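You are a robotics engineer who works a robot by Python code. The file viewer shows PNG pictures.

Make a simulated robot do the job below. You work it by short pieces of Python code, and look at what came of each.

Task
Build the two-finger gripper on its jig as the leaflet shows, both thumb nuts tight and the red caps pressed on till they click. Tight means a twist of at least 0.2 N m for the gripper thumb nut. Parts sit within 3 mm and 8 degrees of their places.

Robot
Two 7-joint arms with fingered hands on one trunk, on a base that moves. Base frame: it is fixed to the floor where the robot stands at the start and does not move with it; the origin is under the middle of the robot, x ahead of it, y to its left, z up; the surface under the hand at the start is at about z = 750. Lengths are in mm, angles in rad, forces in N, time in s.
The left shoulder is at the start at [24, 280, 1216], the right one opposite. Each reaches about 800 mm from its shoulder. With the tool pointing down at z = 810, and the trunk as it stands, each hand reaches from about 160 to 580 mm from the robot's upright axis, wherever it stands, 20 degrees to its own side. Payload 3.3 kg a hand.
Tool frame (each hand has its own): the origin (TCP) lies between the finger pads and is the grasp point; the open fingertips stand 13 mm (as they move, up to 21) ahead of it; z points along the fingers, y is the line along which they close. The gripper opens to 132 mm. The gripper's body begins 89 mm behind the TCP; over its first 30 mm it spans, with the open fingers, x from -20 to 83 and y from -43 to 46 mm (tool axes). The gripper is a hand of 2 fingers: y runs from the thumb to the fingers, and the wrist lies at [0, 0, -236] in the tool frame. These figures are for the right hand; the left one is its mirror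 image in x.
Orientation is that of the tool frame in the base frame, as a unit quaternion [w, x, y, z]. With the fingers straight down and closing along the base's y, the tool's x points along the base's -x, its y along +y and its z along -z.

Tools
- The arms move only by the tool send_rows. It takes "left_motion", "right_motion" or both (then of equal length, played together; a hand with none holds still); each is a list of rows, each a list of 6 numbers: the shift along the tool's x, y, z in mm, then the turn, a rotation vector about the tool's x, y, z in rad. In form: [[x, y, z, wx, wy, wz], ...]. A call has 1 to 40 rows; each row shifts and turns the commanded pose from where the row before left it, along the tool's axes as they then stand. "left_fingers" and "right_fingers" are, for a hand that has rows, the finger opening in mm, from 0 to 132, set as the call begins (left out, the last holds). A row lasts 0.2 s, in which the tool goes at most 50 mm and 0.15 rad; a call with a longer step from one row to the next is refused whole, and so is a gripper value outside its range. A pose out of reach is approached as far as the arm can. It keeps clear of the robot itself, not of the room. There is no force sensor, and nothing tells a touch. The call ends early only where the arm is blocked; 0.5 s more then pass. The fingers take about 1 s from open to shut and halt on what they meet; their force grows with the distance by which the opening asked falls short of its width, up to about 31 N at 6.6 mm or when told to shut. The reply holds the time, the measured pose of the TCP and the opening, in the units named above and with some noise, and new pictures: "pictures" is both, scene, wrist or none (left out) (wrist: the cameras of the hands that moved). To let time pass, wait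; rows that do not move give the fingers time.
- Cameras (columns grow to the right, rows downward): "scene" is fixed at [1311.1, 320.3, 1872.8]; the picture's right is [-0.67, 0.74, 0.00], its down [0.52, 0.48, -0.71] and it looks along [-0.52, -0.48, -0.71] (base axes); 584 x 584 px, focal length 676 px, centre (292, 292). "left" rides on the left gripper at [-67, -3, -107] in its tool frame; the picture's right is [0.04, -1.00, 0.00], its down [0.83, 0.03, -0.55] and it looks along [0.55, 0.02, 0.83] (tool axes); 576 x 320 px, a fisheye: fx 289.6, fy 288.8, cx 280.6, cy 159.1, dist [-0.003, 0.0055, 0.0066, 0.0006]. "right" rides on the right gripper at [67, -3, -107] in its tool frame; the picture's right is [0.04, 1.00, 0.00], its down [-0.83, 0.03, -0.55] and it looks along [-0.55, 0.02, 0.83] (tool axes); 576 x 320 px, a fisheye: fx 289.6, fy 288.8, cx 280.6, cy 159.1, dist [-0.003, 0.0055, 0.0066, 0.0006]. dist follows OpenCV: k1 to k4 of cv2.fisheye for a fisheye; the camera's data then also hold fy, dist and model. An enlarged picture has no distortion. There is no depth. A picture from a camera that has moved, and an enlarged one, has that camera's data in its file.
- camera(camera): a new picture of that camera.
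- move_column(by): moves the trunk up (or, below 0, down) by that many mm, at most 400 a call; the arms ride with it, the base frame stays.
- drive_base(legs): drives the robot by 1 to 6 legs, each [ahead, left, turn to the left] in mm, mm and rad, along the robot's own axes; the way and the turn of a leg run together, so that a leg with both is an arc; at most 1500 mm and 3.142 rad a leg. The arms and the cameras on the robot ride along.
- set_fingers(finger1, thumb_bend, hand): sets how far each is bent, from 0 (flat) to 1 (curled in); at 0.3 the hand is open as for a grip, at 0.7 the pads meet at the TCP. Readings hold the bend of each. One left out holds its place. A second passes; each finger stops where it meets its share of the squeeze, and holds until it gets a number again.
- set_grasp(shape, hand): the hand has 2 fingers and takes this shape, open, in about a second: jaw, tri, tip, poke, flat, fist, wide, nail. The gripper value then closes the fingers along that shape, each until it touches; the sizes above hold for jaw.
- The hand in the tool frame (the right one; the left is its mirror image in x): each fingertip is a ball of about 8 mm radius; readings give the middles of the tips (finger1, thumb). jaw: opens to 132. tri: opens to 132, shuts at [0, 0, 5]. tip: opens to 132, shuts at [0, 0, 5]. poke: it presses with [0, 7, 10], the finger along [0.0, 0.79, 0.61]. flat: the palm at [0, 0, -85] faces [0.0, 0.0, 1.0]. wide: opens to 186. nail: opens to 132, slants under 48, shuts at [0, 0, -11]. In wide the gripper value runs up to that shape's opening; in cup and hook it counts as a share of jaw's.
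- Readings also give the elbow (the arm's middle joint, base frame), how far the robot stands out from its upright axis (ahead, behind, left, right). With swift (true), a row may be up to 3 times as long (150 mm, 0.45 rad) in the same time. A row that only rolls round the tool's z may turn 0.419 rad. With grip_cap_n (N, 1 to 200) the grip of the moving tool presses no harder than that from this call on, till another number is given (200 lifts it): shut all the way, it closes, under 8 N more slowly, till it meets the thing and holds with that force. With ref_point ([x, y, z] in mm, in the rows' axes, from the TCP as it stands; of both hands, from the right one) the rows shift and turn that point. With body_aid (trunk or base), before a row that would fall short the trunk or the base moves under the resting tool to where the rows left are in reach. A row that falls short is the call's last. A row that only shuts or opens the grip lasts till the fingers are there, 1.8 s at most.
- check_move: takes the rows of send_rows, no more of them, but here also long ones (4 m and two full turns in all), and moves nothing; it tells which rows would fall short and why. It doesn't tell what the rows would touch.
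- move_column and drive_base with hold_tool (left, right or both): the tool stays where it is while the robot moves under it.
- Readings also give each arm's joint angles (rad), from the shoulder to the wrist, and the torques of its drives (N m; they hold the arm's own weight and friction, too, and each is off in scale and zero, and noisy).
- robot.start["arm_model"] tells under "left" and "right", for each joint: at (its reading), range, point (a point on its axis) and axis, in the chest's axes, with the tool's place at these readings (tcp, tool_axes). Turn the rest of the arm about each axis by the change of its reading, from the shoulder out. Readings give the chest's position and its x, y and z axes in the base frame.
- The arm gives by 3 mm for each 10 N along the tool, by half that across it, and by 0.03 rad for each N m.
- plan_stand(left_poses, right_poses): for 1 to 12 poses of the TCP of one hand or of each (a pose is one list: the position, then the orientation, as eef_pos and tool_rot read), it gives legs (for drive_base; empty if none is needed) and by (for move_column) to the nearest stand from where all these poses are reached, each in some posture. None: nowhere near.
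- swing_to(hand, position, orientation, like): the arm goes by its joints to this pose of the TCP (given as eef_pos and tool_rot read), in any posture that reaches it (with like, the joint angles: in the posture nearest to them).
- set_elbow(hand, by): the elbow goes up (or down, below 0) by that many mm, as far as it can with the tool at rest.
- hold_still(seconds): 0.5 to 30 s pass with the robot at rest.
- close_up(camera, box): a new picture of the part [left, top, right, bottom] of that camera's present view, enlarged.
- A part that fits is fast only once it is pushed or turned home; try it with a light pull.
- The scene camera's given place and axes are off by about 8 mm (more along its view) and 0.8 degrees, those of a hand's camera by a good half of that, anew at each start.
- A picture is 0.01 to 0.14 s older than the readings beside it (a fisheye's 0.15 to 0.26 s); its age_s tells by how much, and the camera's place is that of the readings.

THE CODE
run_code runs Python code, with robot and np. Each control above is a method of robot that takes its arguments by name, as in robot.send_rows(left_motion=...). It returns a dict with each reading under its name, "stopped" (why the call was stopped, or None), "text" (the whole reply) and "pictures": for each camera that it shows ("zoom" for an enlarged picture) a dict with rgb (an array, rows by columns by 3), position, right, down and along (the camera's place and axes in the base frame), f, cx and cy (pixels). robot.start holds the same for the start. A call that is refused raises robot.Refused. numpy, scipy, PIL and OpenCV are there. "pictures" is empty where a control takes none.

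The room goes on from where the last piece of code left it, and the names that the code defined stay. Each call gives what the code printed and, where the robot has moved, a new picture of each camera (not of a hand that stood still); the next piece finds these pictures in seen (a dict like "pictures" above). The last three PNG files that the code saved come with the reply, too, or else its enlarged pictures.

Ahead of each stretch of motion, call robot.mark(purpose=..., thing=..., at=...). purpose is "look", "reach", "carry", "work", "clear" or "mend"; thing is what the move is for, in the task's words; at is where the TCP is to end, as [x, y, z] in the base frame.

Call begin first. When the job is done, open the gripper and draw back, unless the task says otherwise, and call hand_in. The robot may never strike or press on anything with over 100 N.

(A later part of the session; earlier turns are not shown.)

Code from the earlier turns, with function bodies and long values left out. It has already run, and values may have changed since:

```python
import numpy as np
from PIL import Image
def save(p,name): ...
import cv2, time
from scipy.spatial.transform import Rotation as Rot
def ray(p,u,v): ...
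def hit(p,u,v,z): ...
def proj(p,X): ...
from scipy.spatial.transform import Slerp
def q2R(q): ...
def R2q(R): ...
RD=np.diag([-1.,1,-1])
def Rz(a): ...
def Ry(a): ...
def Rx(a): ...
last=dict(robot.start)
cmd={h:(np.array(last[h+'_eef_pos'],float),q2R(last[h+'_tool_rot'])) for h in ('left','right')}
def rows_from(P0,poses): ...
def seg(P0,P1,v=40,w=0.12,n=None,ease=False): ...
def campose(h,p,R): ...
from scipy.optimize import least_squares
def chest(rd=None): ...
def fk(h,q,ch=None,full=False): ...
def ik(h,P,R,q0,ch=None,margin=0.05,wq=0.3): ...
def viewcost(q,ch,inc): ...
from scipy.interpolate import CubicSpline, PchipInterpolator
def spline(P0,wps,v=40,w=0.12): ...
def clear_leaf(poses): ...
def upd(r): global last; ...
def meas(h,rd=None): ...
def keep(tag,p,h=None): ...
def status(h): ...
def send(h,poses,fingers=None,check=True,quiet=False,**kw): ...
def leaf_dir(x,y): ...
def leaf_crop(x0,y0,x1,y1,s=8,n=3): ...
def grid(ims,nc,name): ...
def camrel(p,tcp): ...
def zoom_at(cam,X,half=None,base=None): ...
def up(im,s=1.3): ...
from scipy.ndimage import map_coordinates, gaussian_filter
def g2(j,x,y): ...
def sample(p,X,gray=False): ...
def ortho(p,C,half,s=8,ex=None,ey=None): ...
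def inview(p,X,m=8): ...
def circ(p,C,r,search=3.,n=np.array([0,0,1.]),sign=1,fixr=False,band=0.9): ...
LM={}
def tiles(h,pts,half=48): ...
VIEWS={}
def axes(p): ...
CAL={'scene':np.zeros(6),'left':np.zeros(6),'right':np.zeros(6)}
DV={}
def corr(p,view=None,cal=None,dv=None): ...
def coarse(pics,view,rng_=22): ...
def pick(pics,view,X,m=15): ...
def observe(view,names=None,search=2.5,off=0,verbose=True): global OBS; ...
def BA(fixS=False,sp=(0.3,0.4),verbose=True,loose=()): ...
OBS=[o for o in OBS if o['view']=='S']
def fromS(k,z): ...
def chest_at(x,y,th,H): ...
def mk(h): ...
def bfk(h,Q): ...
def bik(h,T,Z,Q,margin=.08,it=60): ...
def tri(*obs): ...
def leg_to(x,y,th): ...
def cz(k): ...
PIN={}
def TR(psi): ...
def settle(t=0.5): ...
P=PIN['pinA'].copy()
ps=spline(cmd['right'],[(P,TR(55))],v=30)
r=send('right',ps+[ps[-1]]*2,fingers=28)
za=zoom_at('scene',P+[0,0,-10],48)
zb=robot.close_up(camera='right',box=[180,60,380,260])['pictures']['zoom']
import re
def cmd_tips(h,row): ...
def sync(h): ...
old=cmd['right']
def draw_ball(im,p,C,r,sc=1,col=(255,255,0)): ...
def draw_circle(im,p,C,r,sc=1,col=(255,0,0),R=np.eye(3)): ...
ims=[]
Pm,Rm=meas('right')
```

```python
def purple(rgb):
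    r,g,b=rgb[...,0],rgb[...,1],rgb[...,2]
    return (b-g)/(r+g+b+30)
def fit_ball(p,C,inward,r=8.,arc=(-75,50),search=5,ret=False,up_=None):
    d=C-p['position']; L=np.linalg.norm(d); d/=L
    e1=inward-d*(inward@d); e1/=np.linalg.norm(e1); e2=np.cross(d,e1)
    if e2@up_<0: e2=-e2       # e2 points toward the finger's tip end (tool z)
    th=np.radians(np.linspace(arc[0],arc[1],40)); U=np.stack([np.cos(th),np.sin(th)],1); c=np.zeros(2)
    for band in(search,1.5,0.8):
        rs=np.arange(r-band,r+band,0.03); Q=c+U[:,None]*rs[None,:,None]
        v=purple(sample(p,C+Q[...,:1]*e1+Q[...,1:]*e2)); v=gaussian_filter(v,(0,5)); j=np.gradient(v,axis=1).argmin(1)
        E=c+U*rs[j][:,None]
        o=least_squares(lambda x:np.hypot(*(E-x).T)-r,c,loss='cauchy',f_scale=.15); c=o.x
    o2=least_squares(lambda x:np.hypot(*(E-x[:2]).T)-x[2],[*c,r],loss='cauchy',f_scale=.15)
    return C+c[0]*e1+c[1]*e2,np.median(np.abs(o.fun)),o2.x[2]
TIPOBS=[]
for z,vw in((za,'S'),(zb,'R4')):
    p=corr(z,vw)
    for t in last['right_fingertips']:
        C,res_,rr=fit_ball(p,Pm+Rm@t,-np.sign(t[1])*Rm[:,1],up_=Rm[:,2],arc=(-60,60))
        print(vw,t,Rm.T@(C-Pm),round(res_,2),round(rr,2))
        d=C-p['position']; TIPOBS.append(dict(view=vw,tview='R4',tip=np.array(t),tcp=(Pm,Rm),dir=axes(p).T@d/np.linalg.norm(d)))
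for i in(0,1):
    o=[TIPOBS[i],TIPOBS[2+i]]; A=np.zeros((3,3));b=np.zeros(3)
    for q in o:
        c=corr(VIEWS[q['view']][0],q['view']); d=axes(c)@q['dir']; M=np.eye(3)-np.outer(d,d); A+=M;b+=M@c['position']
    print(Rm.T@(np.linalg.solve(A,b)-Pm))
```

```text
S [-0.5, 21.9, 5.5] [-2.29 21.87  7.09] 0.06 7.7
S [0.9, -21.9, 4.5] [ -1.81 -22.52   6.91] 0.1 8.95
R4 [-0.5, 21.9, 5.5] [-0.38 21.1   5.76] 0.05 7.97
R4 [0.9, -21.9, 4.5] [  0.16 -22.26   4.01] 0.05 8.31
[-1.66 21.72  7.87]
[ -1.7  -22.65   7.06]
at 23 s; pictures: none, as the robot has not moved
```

```python
for q in TIPOBS: q['tip']=np.array([0.1,21.4,5.]) if q['tip'][1]>0 else np.array([0.1,-22.0,5.])
from scipy.sparse import lil_matrix
def BA(sp=(0.4,0.8),verbose=True,loose=('R1','L1'),groups_=('sk','f','n','bl','bk','g','l')):
    names=sorted({o['lm'] for o in OBS}); views=sorted({o['view'] for o in OBS}-{'S'})
    idx={k:18+3*i for i,k in enumerate(names)}; n0=18+3*len(names); vi={v:n0+6*i for i,v in enumerate(views)}
    x0=np.r_[CAL['scene'],CAL['left'],CAL['right'],np.concatenate([LM[k] for k in names]),np.concatenate([DV.get(v,np.zeros(6)) for v in views])]
    byv={}
    for o in OBS: byv.setdefault(o['view'],[]).append(o)
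    pre={v:(np.array([[idx[o['lm']]+j for j in range(3)] for o in os]),np.array([o['dir'] for o in os])) for v,os in byv.items()}
    z0={k:LM[k][2] for k in names}
    groups=[[k for k in names if k.startswith(g)] for g in groups_]
    def f(x,detail=False):
        cal={'scene':x[:6],'left':x[6:12],'right':x[12:18]}; dv={v:x[i:i+6] for v,i in vi.items()}
        res=[];det={};cs_={}
        for v,(I,Dd) in pre.items():
            c=cs_[v]=corr(VIEWS[v][0],v,cal,dv); d=(x[I]-c['position'])@axes(c); L=np.linalg.norm(d,axis=1)[:,None]
            e=d-Dd*L; det[v]=e; res.append((e/(0.04+L*0.00004)).ravel())
        te=[]
        for q in TIPOBS:
            c=cs_[q['view']]; dd=dv[q['tview']]; cp_=VIEWS[q['tview']][0]['position']
            X=q['tcp'][0]+q['tcp'][1]@q['tip']; X=cp_+dd[:3]+cv2.Rodrigues(dd[3:]*1e-3)[0]@(X-cp_)
            d=(X-c['position'])@axes(c); te.append(d-q['dir']*np.linalg.norm(d))
        det['tips']=np.array(te); res.append(det['tips'].ravel()/.4)
        if detail: return det
        res+= [x[:3]/10,x[3:6]/14,x[6:9]/4,x[9:12]/8,x[12:15]/4,x[15:18]/8]
        for v,i in vi.items():
            m=4 if v in loose else 1
            res+=[x[i:i+3]/sp[0]/m,x[i+3:i+6]/sp[1]/m]
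        for g in groups:
            if len(g)>1:
                zz_=np.array([x[idx[k]+2] for k in g]); res.append((zz_-zz_.mean())/0.03)
        res.append(np.array([x[idx[k]+2]-z0[k] for k in names])/100)
        return np.concatenate(res)
    s=least_squares(f,x0,loss='soft_l1',f_scale=2,max_nfev=60,x_scale='jac'); x=s.x
    CAL.update({'scene':x[:6],'left':x[6:12],'right':x[12:18]})
    for k in names: LM[k]=x[idx[k]:idx[k]+3]
    for v,i in vi.items(): DV[v]=x[i:i+6]
    if verbose:
        print('CAL',CAL,s.nfev,round(s.cost,1))
        for v,e in f(x,True).items(): print(v,len(e),'rms',round(float(np.sqrt((e**2).sum(1).mean())),3),'max',round(float(np.linalg.norm(e,axis=1).max()),2),DV.get(v))
        print('z',{g[0]:round(float(np.mean([LM[k][2] for k in g])),2) for g in groups if g})
    return s
s=BA()
D=lambda a,b: round(float(np.linalg.norm(LM[a]-LM[b])),2)
print([D(f'l{i}a',f'l{i}b') for i in range(1,7)],D('gA1','gA2'),D('gB1','gB2'),'|',D('sk1','sk2'),D('sk2','sk3'),D('sk3','sk4'),'|',D('bk1','bk2'),D('bk2','bk3'),D('bk3','bk4'),D('fA1','fA2'),D('fB1','fB2'))
print(tri((corr(za,'S'),378/1.3,419.5/1.3),(corr(zb,'R4'),(1143-759)/1.3,229.5/1.3)),tri((corr(za,'S'),392/1.3,511/1.3),(corr(zb,'R4'),(1145-759)/1.3,148/1.3)))
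```

```text
CAL {'scene': array([ 1.16,  4.51,  3.37, -5.75,  0.87,  1.31]), 'left': array([-1.05,  5.8 ,  4.32, -3.18,  7.46,  3.43]), 'right': array([ -1.06,  -1.65,  -3.68,  -2.37, -12.67,  -0.19])} 11 48.9
S 33 rms 0.058 max 0.15 None
R1 8 rms 0.048 max 0.07 [1.88 0.28 0.45 0.46 0.98 0.04]
R2 6 rms 0.067 max 0.09 [ 0.11  0.28 -0.35 -0.52  0.1  -0.06]
L1 4 rms 0.032 max 0.04 [-0.58 -0.44  0.03 -0.71  1.33  1.14]
L2 5 rms 0.023 max 0.03 [-0.16 -0.3  -0.47  0.05  0.45  0.09]
R3 30 rms 0.063 max 0.16 [ 0.38 -0.2   0.13 -0.96  0.58 -0.37]
L3 9 rms 0.062 max 0.09 [-0.32  0.19  0.46  0.48 -0.16 -0.16]
R4 16 rms 0.047 max 0.09 [-0.07  0.03  0.18  1.34 -0.58  0.21]
tips 4 rms 0.537 max 0.78 None
z {'sk1': 769.74, 'fA1': 773.8, 'nA': 776.71, 'bl1': 767.72, 'bk1': 773.73, 'gA1': 769.71, 'l1a': 769.67}
[70.07, 70.06, 70.04, 69.97, 70.08, 70.27] 69.97 70.04 | 34.03 95.64 34.03 | 34.02 36.42 33.98 34.0 34.07
(array([ 793.12, -416.6 ,  805.99]), [0.13, 0.13]) (array([ 793.08, -416.67,  768.54]), [0.03, 0.03])
at 23 s; pictures: none, as the robot has not moved
```

```python
H_='right'
def bias():
    p,R=meas(H_); return p-cmd[H_][0], Rot.from_matrix(R@cmd[H_][1].T).as_rotvec()
def comp(P,R,rot=True):
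    b,e=bias(); return (np.asarray(P,float)-b, (Rot.from_rotvec(-e).as_matrix()@R) if rot else R)
MOVELOG=[]
def move(poses,fingers=None,hold=1,wait=True,**kw):
    p0=cmd[H_][0].copy()
    r=send(H_,list(poses)+[poses[-1]]*hold,fingers=fingers,quiet=True,**kw)
    if wait: settle()
    MOVELOG.append((p0,cmd[H_],meas(H_),np.array(last['right_joint angles']),np.array(last['right_joint torques'])))
    status(H_); return r
def line(P,R,v=12,ease=True):
    P0=cmd[H_]; out=seg(P0,(P,R),v=v)
    return out
PIN['pinA']=np.array([793.1,-416.65,768.5])
GOFF=np.array([0.1,-0.3,5.])
tgt=np.array([*PIN['pinA'][:2],797.])-TR(55)@GOFF
Pc,Rc=comp(tgt,TR(55),rot=False)
mid=Pc+[0,0,22]
move(spline(cmd[H_],[(mid,Rc),(Pc,Rc)],v=12)); print('to go',tgt-meas(H_)[0])
def look(X,half_w=70,half_s=40,name='t.png',draw=None):
    a=zoom_at('scene',X,half_s); b=zoom_at('right',X,half_w); b['hand']='right'; b['tcp']=meas('right')
    ims=[up(a['rgb']).copy(),up(b['rgb']).copy()]
    if draw:
        for im,p in zip(ims,(corr(a),corr(b))): draw(im,p)
    grid(ims,2,name); return a,b
def d1(im,p):
    draw_circle(im,p,PIN['pinA'],6,1.3); draw_circle(im,p,PIN['pinA']+[0,0,37.5],2,1.3)
a,b=look([*PIN['pinA'][:2],790],draw=d1)
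```

```text
right t 24.8 pos [ 795.8 -414.8  801.5] err [ 0.83 -0.34 -0.05] roterr deg [-0.15  0.05 -0.13] open 27.0 q [ 0.42  1.69 -1.19  0.99 -0.92  0.5  -0.06]
to go [-2.89 -1.6   0.5 ]
at 25 s; pictures: scene, right, t.png
```

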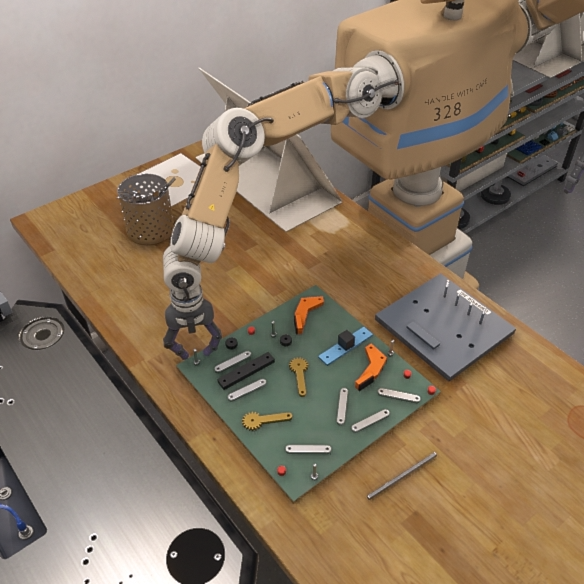

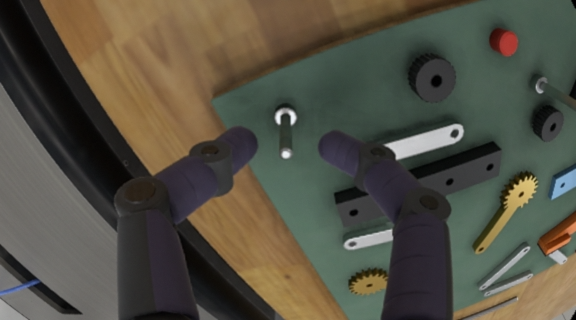

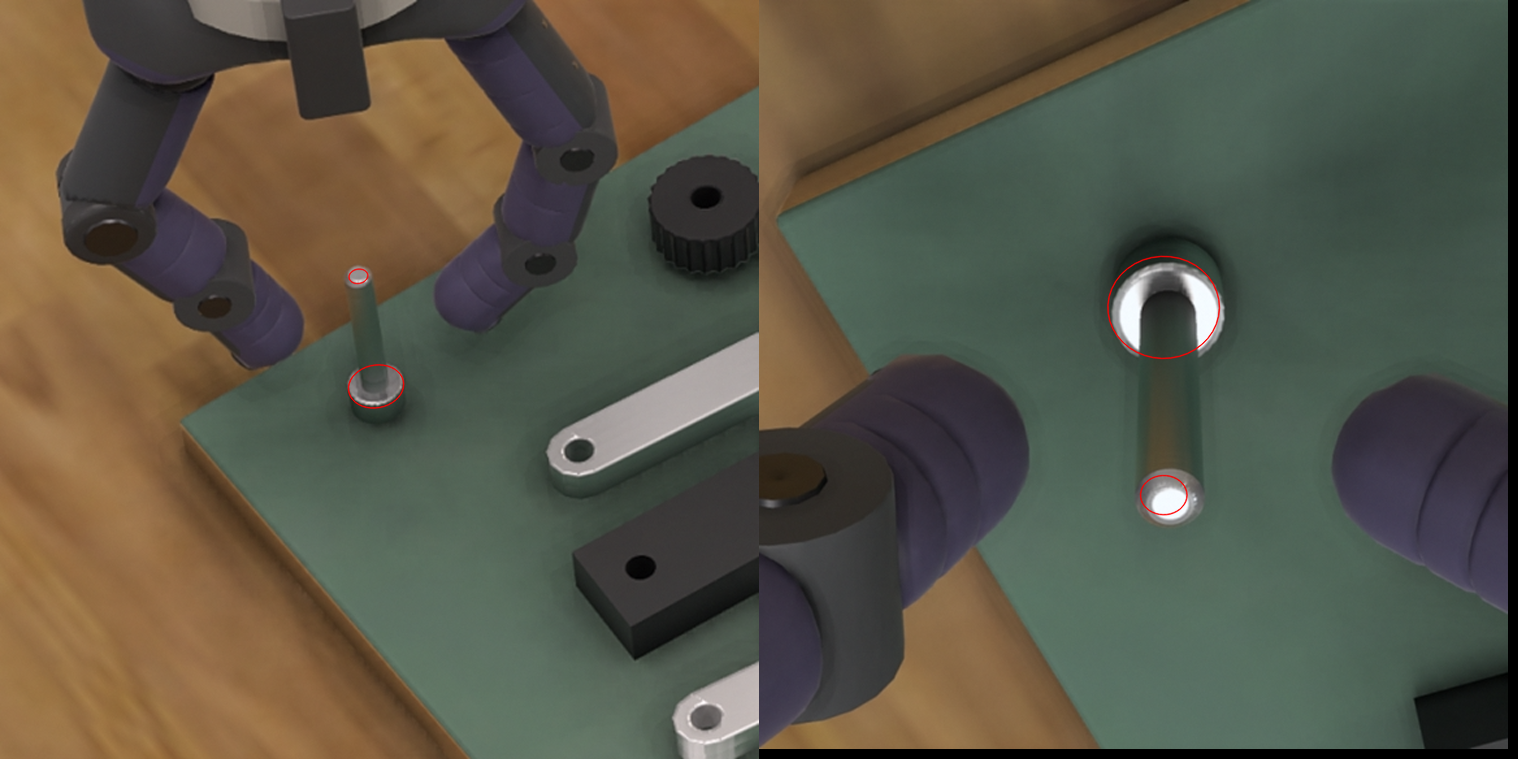

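```python
NV=[4]
def vpose(names=None,search=1.5,store=True,maxd=330,verbose=True,sp=(1.0,1.5)):
    """hand pose from the wrist camera and the known holes"""
    global OBS
    NV[0]+=1; v='R%d'%NV[0]; base=robot.camera(camera='right')['pictures']['right']
    names=[k for k in (names or LM) if k not in GONE and np.linalg.norm(LM[k]-base['position'])<maxd and inview(base,LM[k],6)]
    VIEWS[v]=tiles('right',[LM[k] for k in names]) or [dict(base,hand='right',tcp=meas('right'))]
    observe(v,names,search=search,verbose=False); os_=[o for o in OBS if o['view']==v]
    X=np.array([LM[o['lm']] for o in os_]).reshape(-1,3); Dd=np.array([o['dir'] for o in os_]).reshape(-1,3)
    def f(d):
        c=corr(VIEWS[v][0],v,None,{v:d}); e=(X-c['position'])@axes(c); L=np.linalg.norm(e,axis=1)[:,None]
        return np.r_[((e-Dd*L)/0.07).ravel(),d[:3]/sp[0],d[3:]/sp[1]]
    o=least_squares(f,np.zeros(6),loss='soft_l1'); DV[v]=d=o.x
    P,R=meas('right'); cp_=VIEWS[v][0]['position']; dR=cv2.Rodrigues(d[3:]*1e-3)[0]
    P2=cp_+d[:3]+dR@(P-cp_)
    if verbose: print(v,[o_['lm'] for o_ in os_],'rms',round(float(np.sqrt(np.mean(o.fun[:-6]**2))*.07*1.7),3) if len(os_) else None,'DV',d,'vis-meas',P2-P)
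    for z in VIEWS[v][1:]: z['rgb']=None
    VIEWS[v]=VIEWS[v][:1]
    if not store: OBS=[o_ for o_ in OBS if o_['view']!=v]
    return P2,dR@R,v
GONE=set()
Pv,Rv,v=vpose()
print(tri((corr(a,'S'),358/1.3,276/1.3),(corr(b,v),(1169.5-759)/1.3,501/1.3)),tri((corr(a,'S'),376/1.3,386.5/1.3),(corr(b,v),(1168.5-759)/1.3,313/1.3)))
for z,vw in((a,'S'),(b,v)):
    p=corr(z,vw)
    for t in ([0,21.4,5],[0,-22,5]):
        C,res_,rr=fit_ball(p,Pv+Rv@t,-np.sign(t[1])*Rv[:,1],up_=Rv[:,2],arc=(-60,60),search=3)
        print(vw,t,Rv.T@(C-Pv),round(res_,2),round(rr,2))
```

```text
R5 ['nB', 'nA', 'bl4', 'l1a', 'bk1', 'bk2', 'bk4', 'gA1', 'gA2', 'l2b', 'gB1'] rms 0.067 DV [ 0.51 -0.47 -0.89  0.24  0.9   0.02] vis-meas [ 0.41 -0.44 -0.91]
(array([ 793.13, -416.65,  805.86]), [0.02, 0.02]) (array([ 793.13, -416.53,  768.31]), [0.0, 0.0])
S [0, 21.4, 5] [ 1.08 24.94  4.04] 0.06 8.13
S [0, -22, 5] [  1.48 -19.26   3.83] 0.09 8.95
R5 [0, 21.4, 5] [-1.48 22.82  3.81] 0.31 6.87
R5 [0, -22, 5] [  0.39 -19.24   5.72] 0.05 8.72
at 25 s; pictures: 314_zoom.png, 315_zoom.png, 316_zoom.png
```

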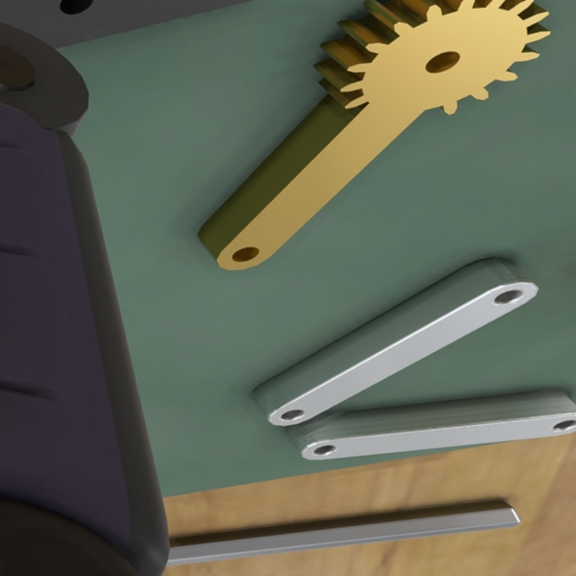

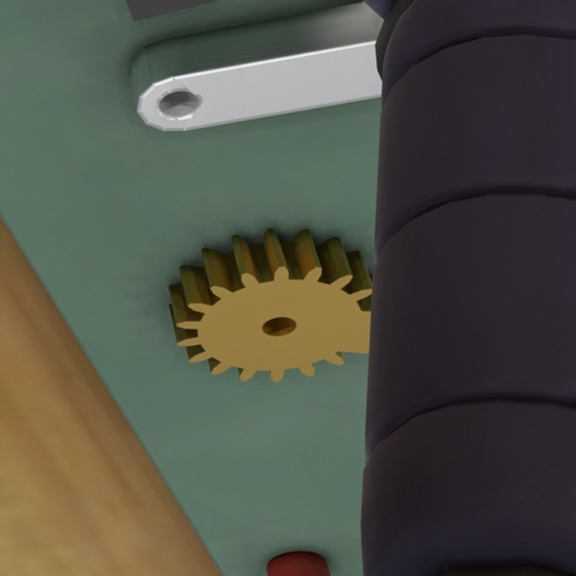

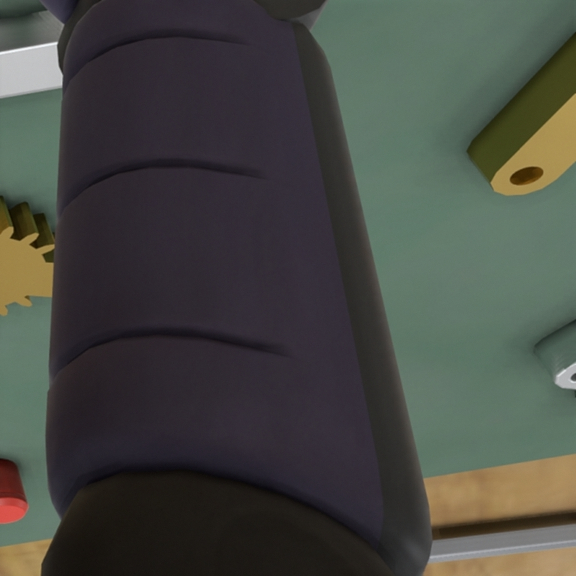

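```python
print(camrel(b,b['tcp'])[0],camrel(VIEWS['R4'][0],VIEWS['R4'][0]['tcp'])[0],camrel(VIEWS['R3'][0],VIEWS['R3'][0]['tcp'])[0])
print(b['position'],last['time_s'],last['right_eef_pos'],last['right_fingertips'],last['chest position'])
for i in range(2):
    r=settle(); p=robot.camera(camera='right')['pictures']['right']
    print(r['time_s'],r['right_eef_pos'],p['position'],camrel(p,meas('right'))[0],r['right_fingertips'],r['chest position'],r['right_joint angles'])
```

```text
[  67.34   -0.56 -108.32] [  65.6    -3.48 -107.2 ] [  67.74   -2.76 -106.66]
[ 757.6 -469.9  910. ] 24.8 [795.8, -414.8, 801.5] [[-0.5, 21.9, 5.5], [0.9, -21.9, 4.5]] [38.1, -391.7, 1183.9]
25.3 [795.8, -414.8, 801.6] [ 757.6 -469.9  910.1] [  67.34   -0.56 -108.32] [[-0.5, 21.9, 5.5], [0.9, -21.9, 4.5]] [38.1, -391.7, 1183.9] [0.422, 1.686, -1.185, 0.986, -0.923, 0.497, -0.063]
25.8 [795.8, -414.8, 801.6] [ 757.6 -469.9  910.1] [  67.34   -0.56 -108.32] [[-0.5, 21.9, 5.5], [0.9, -21.9, 4.5]] [38.1, -391.7, 1183.9] [0.422, 1.686, -1.185, 0.986, -0.923, 0.497, -0.063]
at 26 s; pictures: scene
```

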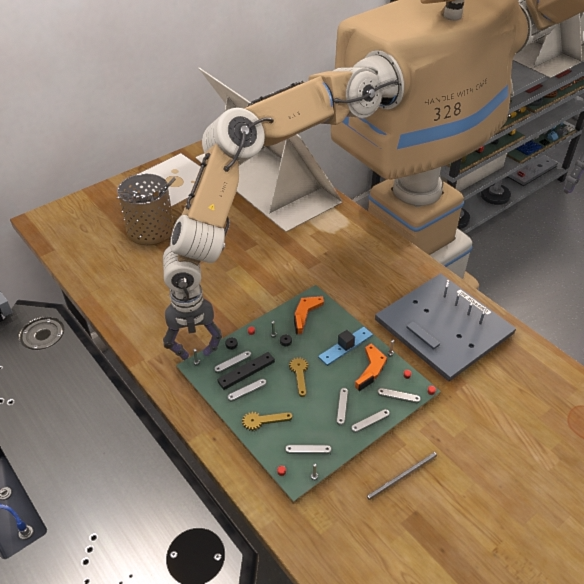

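```python
MT=np.array([67.15,-2.8,-107.3])
Ms=[camrel(VIEWS[v][0],VIEWS[v][0]['tcp'])[1] for v in VIEWS if v.startswith('R')]
U,_,Vt=np.linalg.svd(np.mean(Ms,0)); MR=U@Vt
def tcp_of(p,view=None):
    A=axes(p); U,_,Vt=np.linalg.svd(A); R=U@Vt@MR.T; P=p['position']-R@MT
    d=DV.get(view)
    if d is not None:
        dR=cv2.Rodrigues(d[3:]*1e-3)[0]; P=p['position']+d[:3]+dR@(P-p['position']); R=dR@R
    return P,R
TIPOBS=[]
for (zs,zw,vw) in((za,zb,'R4'),(a,b,'R5')):
    P_,R_=tcp_of(zw,vw)
    for z,v_ in((zs,'S'),(zw,vw)):
        p=corr(z,v_)
        for t in (np.array([0,21.6,5.]),np.array([0,-21.6,5.])):
            C,res_,rr=fit_ball(p,P_+R_@t,-np.sign(t[1])*R_[:,1],up_=R_[:,2],arc=(-60,60),search=3)
            print(v_,t,R_.T@(C-P_),round(res_,2),round(rr,2))
            d=C-p['position']; TIPOBS.append(dict(view=v_,tview=vw,tip=t,tcp=tcp_of(zw),dir=axes(p).T@d/np.linalg.norm(d)))
s=BA(sp=(0.5,0.6))
print([D(f'l{i}a',f'l{i}b') for i in range(1,7)])
print(tcp_of(zb,'R4')[0],tcp_of(b,'R5')[0],cmd[H_][0])
print(tri((corr(a,'S'),358/1.3,276/1.3),(corr(b,'R5'),(1169.5-759)/1.3,501/1.3)),tri((corr(a,'S'),376/1.3,386.5/1.3),(corr(b,'R5'),(1168.5-759)/1.3,313/1.3)))
def tipsolve():
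    for i in range(0,len(TIPOBS),4):
      for j in(0,1):
        o=[TIPOBS[i+j],TIPOBS[i+2+j]]; A=np.zeros((3,3));bb=np.zeros(3)
        for q in o:
            c=corr(VIEWS[q['view']][0],q['view']); d=axes(c)@q['dir']; M=np.eye(3)-np.outer(d,d); A+=M;bb+=M@c['position']
        P_,R_=tcp_of(VIEWS[o[0]['tview']][0],o[0]['tview']); print(o[0]['tview'],R_.T@(np.linalg.solve(A,bb)-P_))
tipsolve(); Image.fromarray(b['rgb']).save('t.png')
```

```text
S [ 0.  21.6  5. ] [ 0.61 22.89  4.42] 0.05 7.7
S [  0.  -21.6   5. ] [  1.04 -21.48   4.08] 0.11 8.93
R4 [ 0.  21.6  5. ] [ 1.21 22.52  5.54] 0.05 7.97
R4 [  0.  -21.6   5. ] [  0.85 -21.5    5.54] 0.09 8.59
S [ 0.  21.6  5. ] [ 0.49 22.71  4.57] 0.07 8.16
S [  0.  -21.6   5. ] [  0.83 -21.49   4.31] 0.08 8.94
R5 [ 0.  21.6  5. ] [ 1.28 22.67  5.55] 0.05 7.81
R5 [  0.  -21.6   5. ] [  0.86 -21.41   5.56] 0.05 8.65
CAL {'scene': array([ 3.22,  4.98,  2.37, -5.71, -0.65, -0.27]), 'left': array([-1.09,  6.51,  4.11, -2.88,  8.37,  1.44]), 'right': array([ -1.86,  -0.56,  -2.95,  -2.53, -11.22,  -1.76])} 8 58.6
S 33 rms 0.055 max 0.13 None
R1 8 rms 0.048 max 0.06 [1.31 1.03 0.83 0.24 1.31 0.15]
R2 6 rms 0.067 max 0.1 [ 0.3   0.36 -0.39 -0.48 -0.12 -0.06]
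L1 4 rms 0.032 max 0.04 [-0.77 -0.55  0.2  -0.34  0.66  1.03]
L2 5 rms 0.023 max 0.03 [-0.14 -0.26 -0.51  0.13  0.21  0.1 ]
R3 30 rms 0.071 max 0.17 [ 0.43 -0.36  0.33 -0.86  0.32 -0.27]
L3 9 rms 0.06 max 0.09 [-0.3   0.14  0.49  0.2  -0.18 -0.15]
R4 16 rms 0.045 max 0.08 [-0.44  0.28  0.57  0.97 -0.81  0.21]
R5 11 rms 0.036 max 0.06 [ 0.11 -0.2  -0.54  0.01  0.59  0.04]
tips 8 rms 0.516 max 0.77 None
z {'sk1': 770.08, 'fA1': 774.14, 'nA': 777.06, 'bl1': 768.04, 'bk1': 774.06, 'gA1': 770.04, 'l1a': 770.0}
[70.1, 70.09, 70.05, 69.98, 70.09, 70.29]
[ 789.39 -417.86  850.63] [ 793.91 -413.86  801.95] [ 794.97 -414.46  801.55]
(array([ 794.02, -415.62,  806.18]), [0.02, 0.02]) (array([ 794.02, -415.5 ,  768.63]), [0.01, 0.01])
R4 [-0.   22.11  5.36]
R4 [  0.   -22.01   4.64]
R5 [-0.03 22.11  5.55]
R5 [ -0.14 -22.     4.93]
at 26 s; pictures: t.png
```

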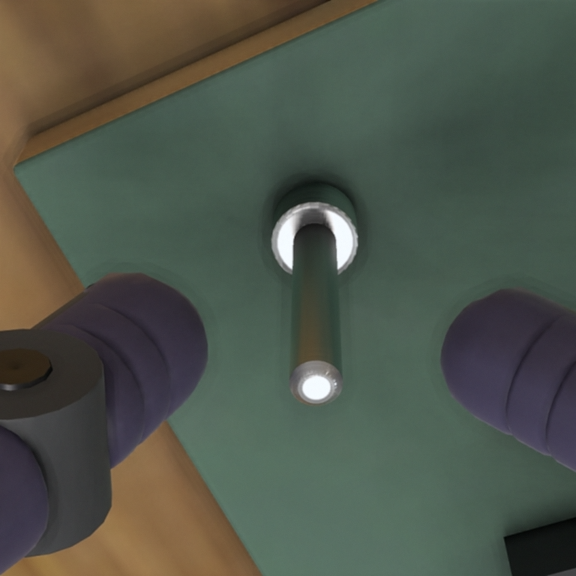

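```python
def vpose(names=None,search=1.5,store=True,maxd=300,verbose=True,sp=(0.6,0.7),maxn=10):
    global OBS,HP
    NV[0]+=1; v='R%d'%NV[0]; base=robot.camera(camera='right')['pictures']['right']
    names=[k for k in (names or LM) if k not in GONE and np.linalg.norm(LM[k]-base['position'])<maxd and inview(base,LM[k],6)]
    VIEWS[v]=tiles('right',[LM[k] for k in names]) or [dict(base,hand='right',tcp=meas('right'))]
    observe(v,names or ['sk1'],search=search,verbose=False); os_=[o for o in OBS if o['view']==v]
    X=np.array([LM[o['lm']] for o in os_]).reshape(-1,3); Dd=np.array([o['dir'] for o in os_]).reshape(-1,3)
    def f(d):
        c=corr(VIEWS[v][0],v,None,{v:d}); e=(X-c['position'])@axes(c); L=np.linalg.norm(e,axis=1)[:,None]
        return np.r_[((e-Dd*L)/0.06).ravel(),d[:3]/sp[0],d[3:]/sp[1]]
    o=least_squares(f,np.zeros(6),loss='soft_l1'); DV[v]=d=o.x
    P,R=tcp_of(VIEWS[v][0],v)
    if verbose: print(v,len(os_),'marks rms',round(float(np.sqrt(np.mean(o.fun[:-6]**2))*.06*1.7),3) if len(os_) else None,'DV',d,'| P',P,'P-cmd',P-cmd[H_][0],'rot',np.degrees(Rot.from_matrix(R@cmd[H_][1].T).as_rotvec()))
    VIEWS[v]=VIEWS[v][:1]
    if not store: OBS=[o_ for o_ in OBS if o_['view']!=v]
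    HP=(P,R,v); VLOG.append((cmd[H_],(P,R),np.array(last['right_joint angles']),len(os_)))
    return HP
VLOG=[]
def move(poses,fingers=None,hold=2,**kw):
    r=send(H_,list(poses)+[poses[-1]]*hold,fingers=fingers,quiet=True,**kw)
    print('t',last['time_s'],'open',last['right_opening'],'q',np.array(last['right_joint angles']),'read-cmd',meas(H_)[0]-cmd[H_][0]); return r
def rel(d,v=10):
    return seg(cmd[H_],(cmd[H_][0]+np.asarray(d,float),cmd[H_][1]),v=v)
PIN['pinA']=np.array([794.02,-415.55,768.63])
move(rel([0.4,-1.9,0])); vpose(); b0=HP
move([cmd[H_]],fingers=0,hold=1,grip_cap_n=12); vpose(); print(last['right_fingertips'])
a,b=look([*PIN['pinA'][:2],790],draw=d1)
```

```text
t 26.5 open 27.0 q [ 0.42  1.68 -1.19  0.98 -0.92  0.5  -0.07] read-cmd [-1.37 -0.04  0.55]
R6 6 marks rms 0.052 DV [-0.11 -0.33 -1.67 -0.71 -0.29 -0.89] | P [ 795.09 -415.32  802.25] P-cmd [-0.28  1.05  0.7 ] rot [-0.06  0.19 -0.14]
t 28.4 open 2.1 q [ 0.42  1.69 -1.19  0.98 -0.92  0.5  -0.06] read-cmd [-1.87 -0.14  0.45]
R7 6 marks rms 0.039 DV [ 0.16 -0.24 -2.08 -0.35 -0.17 -0.41] | P [ 794.85 -415.24  801.83] P-cmd [-0.52  1.13  0.28] rot [-0.07  0.19 -0.14]
[[-0.2, 7.7, 4.8], [-0.3, -9.6, 3.7]]
at 28 s; pictures: scene, right, t.png
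```

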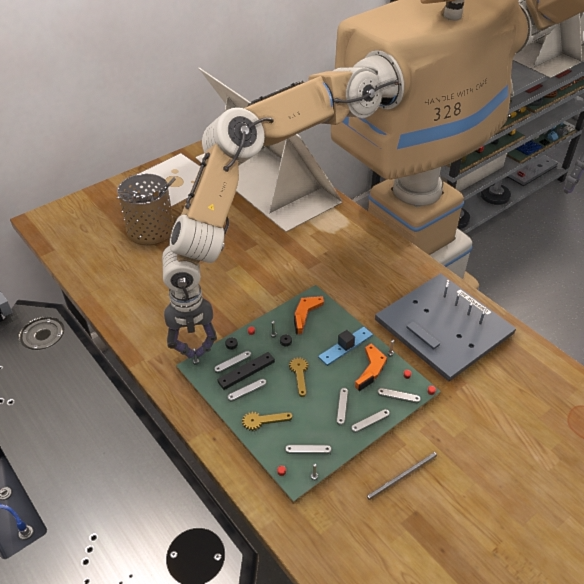

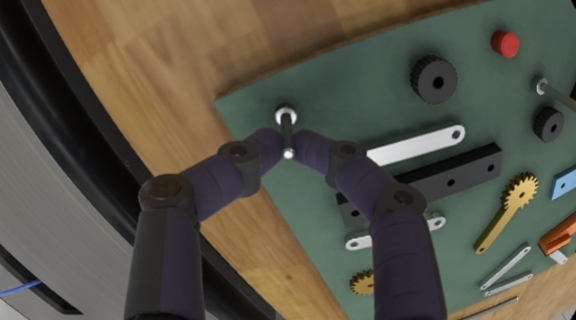

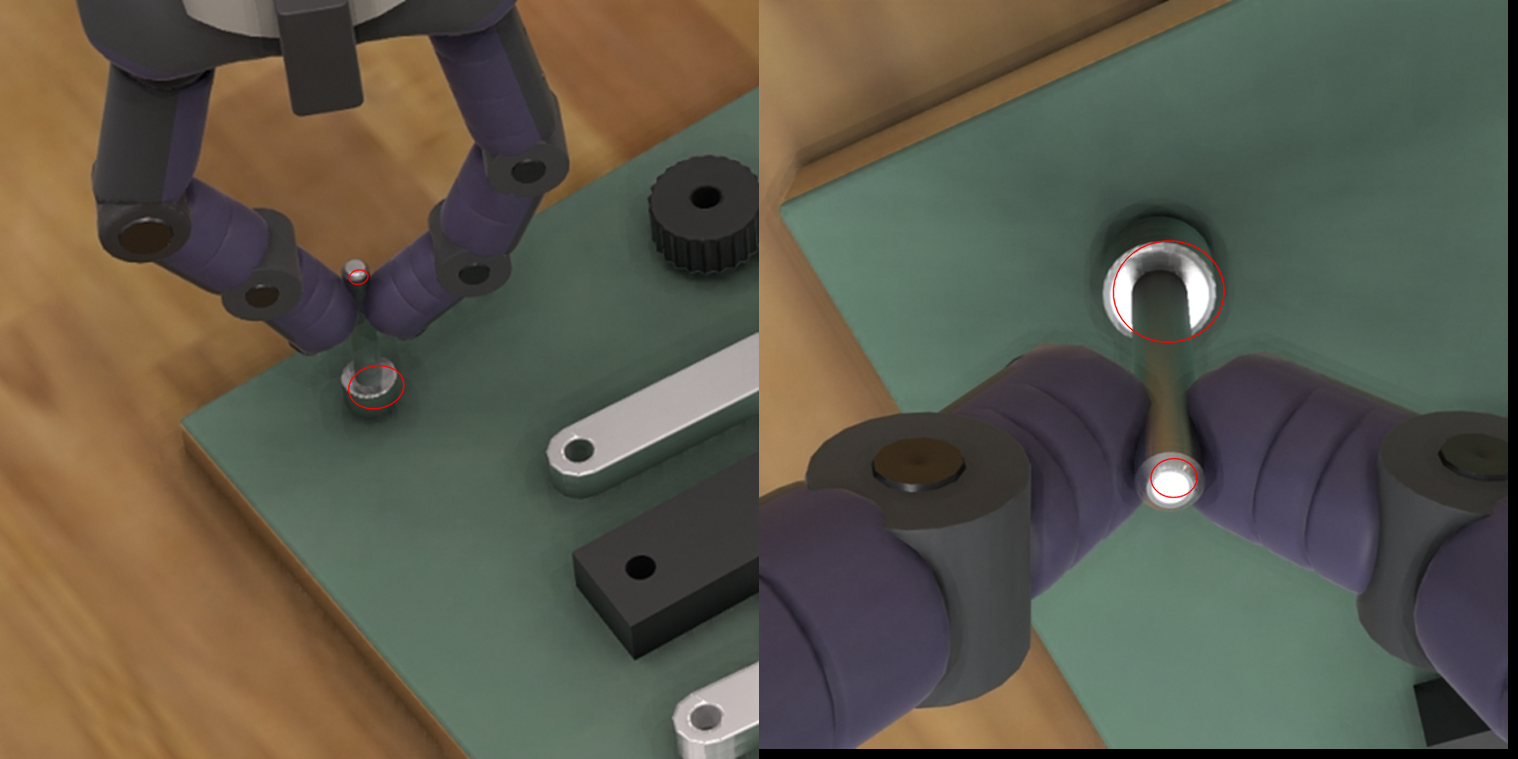

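```python
def circ_e(p,C,r,search=2.,n=np.array([0,0,1.]),band=0.5,arc=None,sig=1.0,fixr=True):
    """circle of radius r by colour-edge strength of either sign"""
    C=np.asarray(C,float); ex=np.cross(n,[1,0,0.]); ex/=np.linalg.norm(ex); ey=np.cross(n,ex)
    s=12; half=r+search+1.5
    a_,b_=np.meshgrid(np.arange(-half,half,1/s),np.arange(-half,half,1/s))
    im=np.sqrt(sample(p,C+a_[...,None]*ex+b_[...,None]*ey)+10)
    gx=np.stack([gaussian_filter(im[...,c],sig,order=(0,1)) for c in range(3)],-1); gy=np.stack([gaussian_filter(im[...,c],sig,order=(1,0)) for c in range(3)],-1)
    th=np.linspace(0,2*np.pi,72,endpoint=False); U=np.stack([np.cos(th),np.sin(th)],1)
    if arc is not None:
        dv,ha=arc; dv=np.array([dv@ex,dv@ey]); dv/=np.linalg.norm(dv); U=U[U@dv>np.cos(np.radians(ha))]
    def strength(Q,Uu):
        co=[(Q[...,1]+half)*s,(Q[...,0]+half)*s]
        return np.sqrt(sum((map_coordinates(gx[...,c],co,order=1)*Uu[...,0]+map_coordinates(gy[...,c],co,order=1)*Uu[...,1])**2 for c in range(3)))
    g=np.arange(-search,search+.01,.1); cx,cy=np.meshgrid(g,g); Cc=np.stack([cx,cy],-1)
    sc=np.sqrt(strength(Cc[:,:,None]+U*r,U[None,None])).mean(-1); sc[np.hypot(cx,cy)>search]=0
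    c=Cc[np.unravel_index(sc.argmax(),sc.shape)]; R_=r
    for bd in(band,band*.6):
        rs=np.arange(R_-bd,R_+bd,.02); v=strength(c+U[:,None]*rs[None,:,None],U[:,None]); j=v.argmax(1); w=np.sqrt(v.max(1)); w=np.minimum(w/np.median(w),1.3); E=c+U*rs[j][:,None]
        o=least_squares(lambda x:w*(np.hypot(*(E-x[:2]).T)-(r if fixr else x[2])),[*c,R_],loss='cauchy',f_scale=.06); c=o.x[:2]; R_=r if fixr else o.x[2]
    e=np.hypot(*(E-c).T)-R_; inl=np.abs(e)<.15
    return C+c[0]*ex+c[1]*ey,R_,float(np.sqrt(np.mean(e[inl]**2))) if inl.any() else 9,inl.mean()
def tri_pts(obs):
    A=np.zeros((3,3));bb=np.zeros(3);rs=[]
    for o,X in obs:
        d=(X-o)/np.linalg.norm(X-o);M=np.eye(3)-np.outer(d,d);A+=M;bb+=M@o;rs.append((o,M))
    X=np.linalg.solve(A,bb); return X,max(np.linalg.norm(M@(X-o)) for o,M in rs)
def stereo(pics,C,r,search=2.,it=2,**kw):
    for i in range(it):
        fs=[circ_e(p,C,r,search if i==0 else .7,**kw) for p in pics]
        C,e=tri_pts([(p['position'],f[0]) for p,f in zip(pics,fs)])
    return C,round(float(e),2),[round(float(f[3]),2) for f in fs]
def both(X,hw=48,hs=30):
    a=zoom_at('scene',X,hs); b=zoom_at('right',X,hw); b['hand']='right'
    return corr(a),corr(b,HP[2])
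def show(pics,draw,name='t.png',sc=1.3):
    ims=[]
    for p in pics:
        im=up(p['rgb'],sc).copy(); draw(im,p); ims.append(im)
    grid(ims,2,name)
def pin_in_hand(guess_head,search=2.5,view=True):
    pics=both(guess_head+[0,0,18])
    hd,e1,f1=stereo(pics,guess_head,5.9,search); tp,e2,f2=stereo(pics,hd+[0,0,36.5],2.95,search)
    P,R,_=HP; print('head',hd,e1,f1,'tip',tp,e2,f2,'axis',tp-hd,'| in hand',R.T@(hd-P),R.T@(tp-P))
    if view: show(pics,lambda im,p:(draw_circle(im,p,hd,5.9,1.3),draw_circle(im,p,tp,2.95,1.3)))
    return R.T@(hd-P),R.T@(tp-P)
vpose.__defaults__=(None,1.5,True,300,True,(1.0,0.6),10)
vpose(search=2.5)
hh,tt=pin_in_hand(PIN['pinA']+[0,0,1])
```

```text
R8 9 marks rms 0.058 DV [-0.02 -0.21 -2.01 -0.73 -0.51 -1.14] | P [ 794.76 -415.28  801.89] P-cmd [-0.61  1.09  0.34] rot [-0.09  0.17 -0.18]
head [ 794.04 -417.66  770.33] 0.13 [0.67, 0.83] tip [ 793.61 -417.06  806.74] 0.11 [0.68, 0.74] axis [-0.43  0.6  36.42] | in hand [ 2.26 -0.83 31.57] [ 2.13 -0.08 -4.85]
at 28 s; pictures: t.png
```

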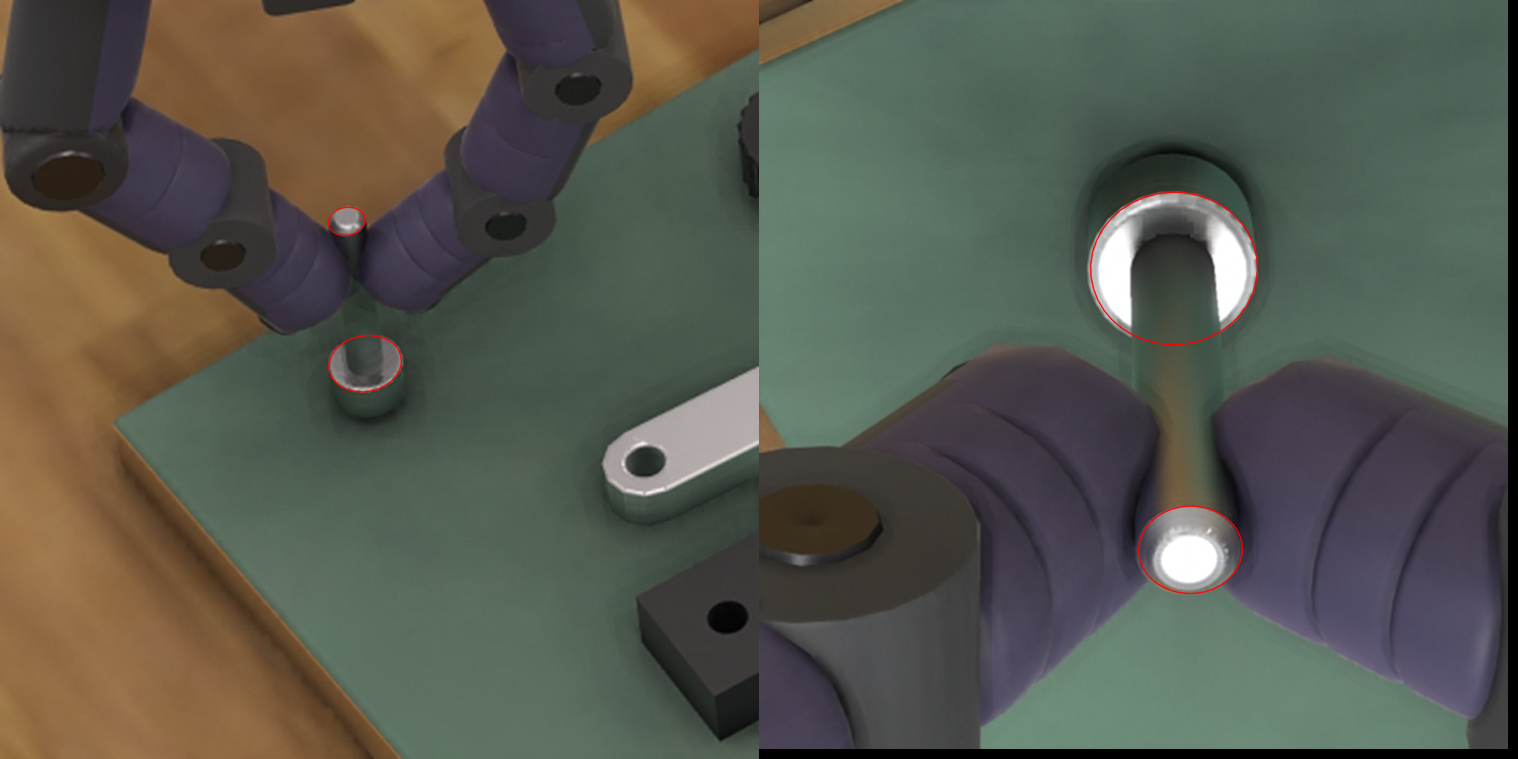

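```python
settle(1.5); print(last['time_s'],last['right_opening'])
vpose(search=2.5)
hh,tt=pin_in_hand(HP[0]+HP[1]@hh)
```

```text
29.9 1.7
R9 8 marks rms 0.055 DV [-0.31 -0.21 -1.84 -1.02 -0.65 -1.39] | P [ 794.56 -415.28  801.96] P-cmd [-0.81  1.09  0.41] rot [-0.09  0.17 -0.18]
head [ 794.25 -417.36  769.93] 0.04 [0.65, 0.75] tip [ 793.71 -416.91  806.29] 0.04 [0.65, 0.71] axis [-0.54  0.45 36.36] | in hand [ 1.78 -1.   32.03] [ 1.84 -0.24 -4.33]
at 30 s; pictures: scene, t.png
```

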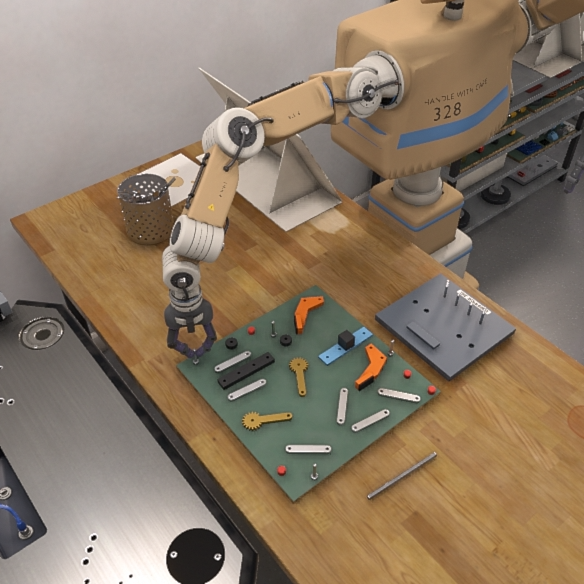

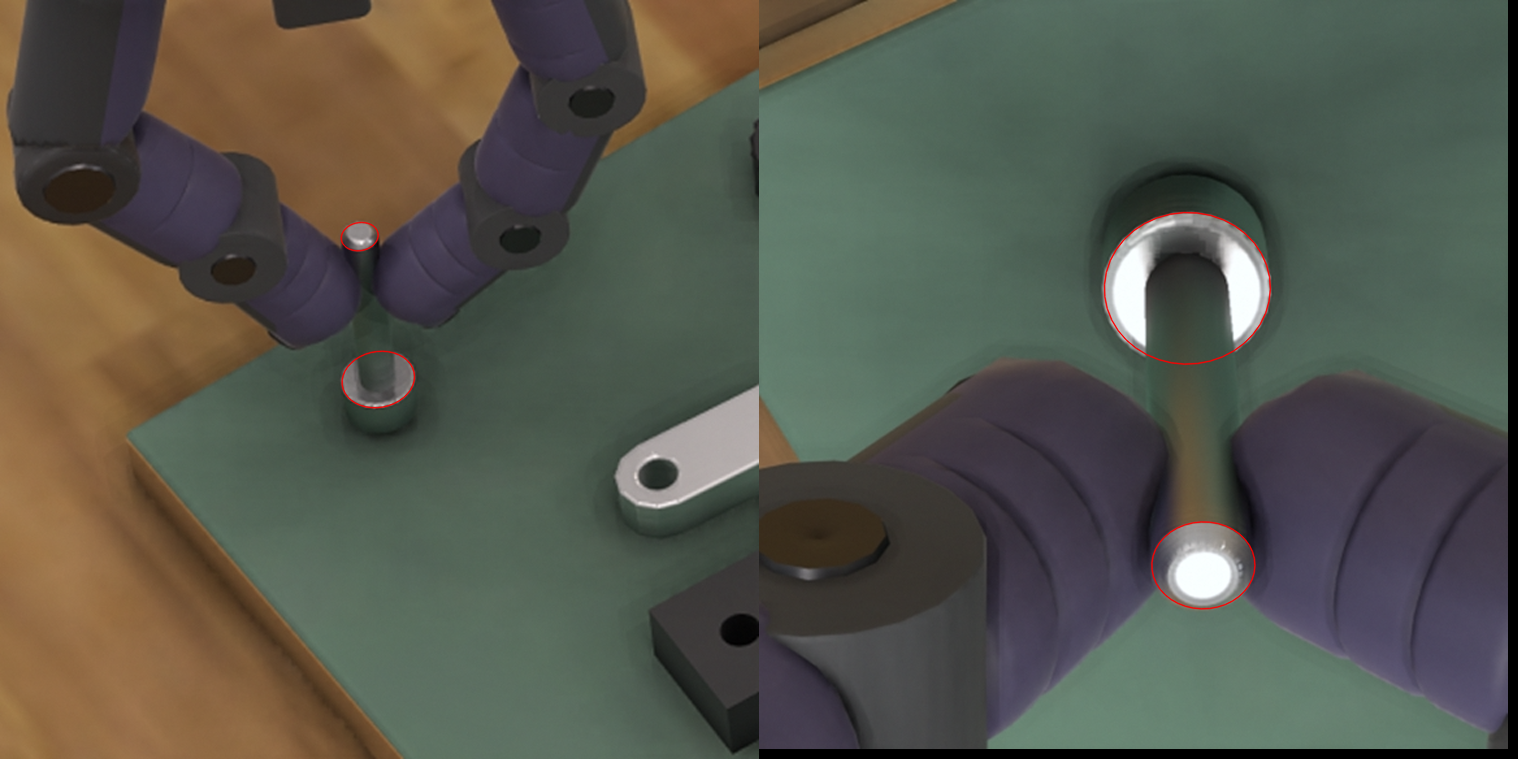

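```python
def arc_to(P,R,zc,v=40,vin=18,up_first=25,down=22):
    """rise, cross at height zc, come down to P"""
    p0,R0=cmd[H_]; P=np.asarray(P,float); d=P[:2]-p0[:2]; L=np.linalg.norm(d); u=d/max(L,1e-6)
    sl=Slerp([0,1],Rot.from_matrix([R0,R])); k=min(45,L*.3)
    w=[]
    if zc-p0[2]>up_first+3: w.append((p0+[0,0,zc-p0[2]-min(22,zc-p0[2]-up_first)],R0))
    w.append((np.r_[p0[:2]+u*k,zc],sl(.12).as_matrix())); w.append((np.r_[P[:2]-u*k,zc],sl(.93).as_matrix()))
    if zc-P[2]>down+3: w.append((np.r_[P[:2],zc-min(22,zc-P[2]-down)],R))
    w.append((P,R))
    pts=[p0]+[a for a,b in w]; Rs=[R0]+[b for a,b in w]
    sp_=[(vin if (i==0 or i==len(w)-1) else v) for i in range(len(w))]
    t=np.r_[0,np.cumsum([max(np.linalg.norm(pts[i+1]-pts[i])/sp_[i],Rot.from_matrix(Rs[i].T@Rs[i+1]).magnitude()/.125,1e-3) for i in range(len(w))])]
    f=PchipInterpolator(t,np.array(pts)); s2=Slerp(t,Rot.from_matrix(Rs)); n=int(np.ceil(t[-1]))
    while True:
        ts=np.linspace(0,t[-1],n+1)[1:]; ts[-1]=t[-1]; out=[(f(s),s2(s).as_matrix()) for s in ts]; rw=np.array(rows_from(cmd[H_],out))
        if np.linalg.norm(rw[:,:3],axis=1).max()<49.5 and np.linalg.norm(rw[:,3:],axis=1).max()<0.148: return out
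        n+=1
def hb(hh,tt): return hh+(hh-tt)/np.linalg.norm(hh-tt)*6.6
R_=TR(55); tgt=LM['sk1']+[0,0,7]-R_@hb(hh,tt); print(tgt)
robot.mark(purpose='carry',thing='pin',at=[float(x) for x in tgt-[0,0,14]])
ps=arc_to(tgt,R_,866); print(len(ps))
move(ps); vpose(search=2.5)
hh,tt=pin_in_hand(HP[0]+HP[1]@hh)
```

```text
[ 348.64 -177.71  815.7 ]
17
t 35.4 open 0.3 q [-1.16  2.56  0.7   2.33 -0.87 -0.16  1.98] read-cmd [ 0.86 -1.59  4.6 ]
R10 5 marks rms 0.046 DV [-0.41  0.02 -0.68 -0.81 -1.4   1.21] | P [ 348.04 -177.67  821.44] P-cmd [-0.59  0.04  5.73] rot [-0.11  0.11 -0.14]
head [ 348.75 -178.58  790.77] 0.11 [0.47, 0.47] tip [ 349.05 -177.02  826.64] 1.13 [0.57, 0.49] axis [ 0.29  1.56 35.87] | in hand [ 0.26 -1.12 30.67] [-1.09 -0.45 -5.2 ]
at 35 s; pictures: scene, right, t.png
```

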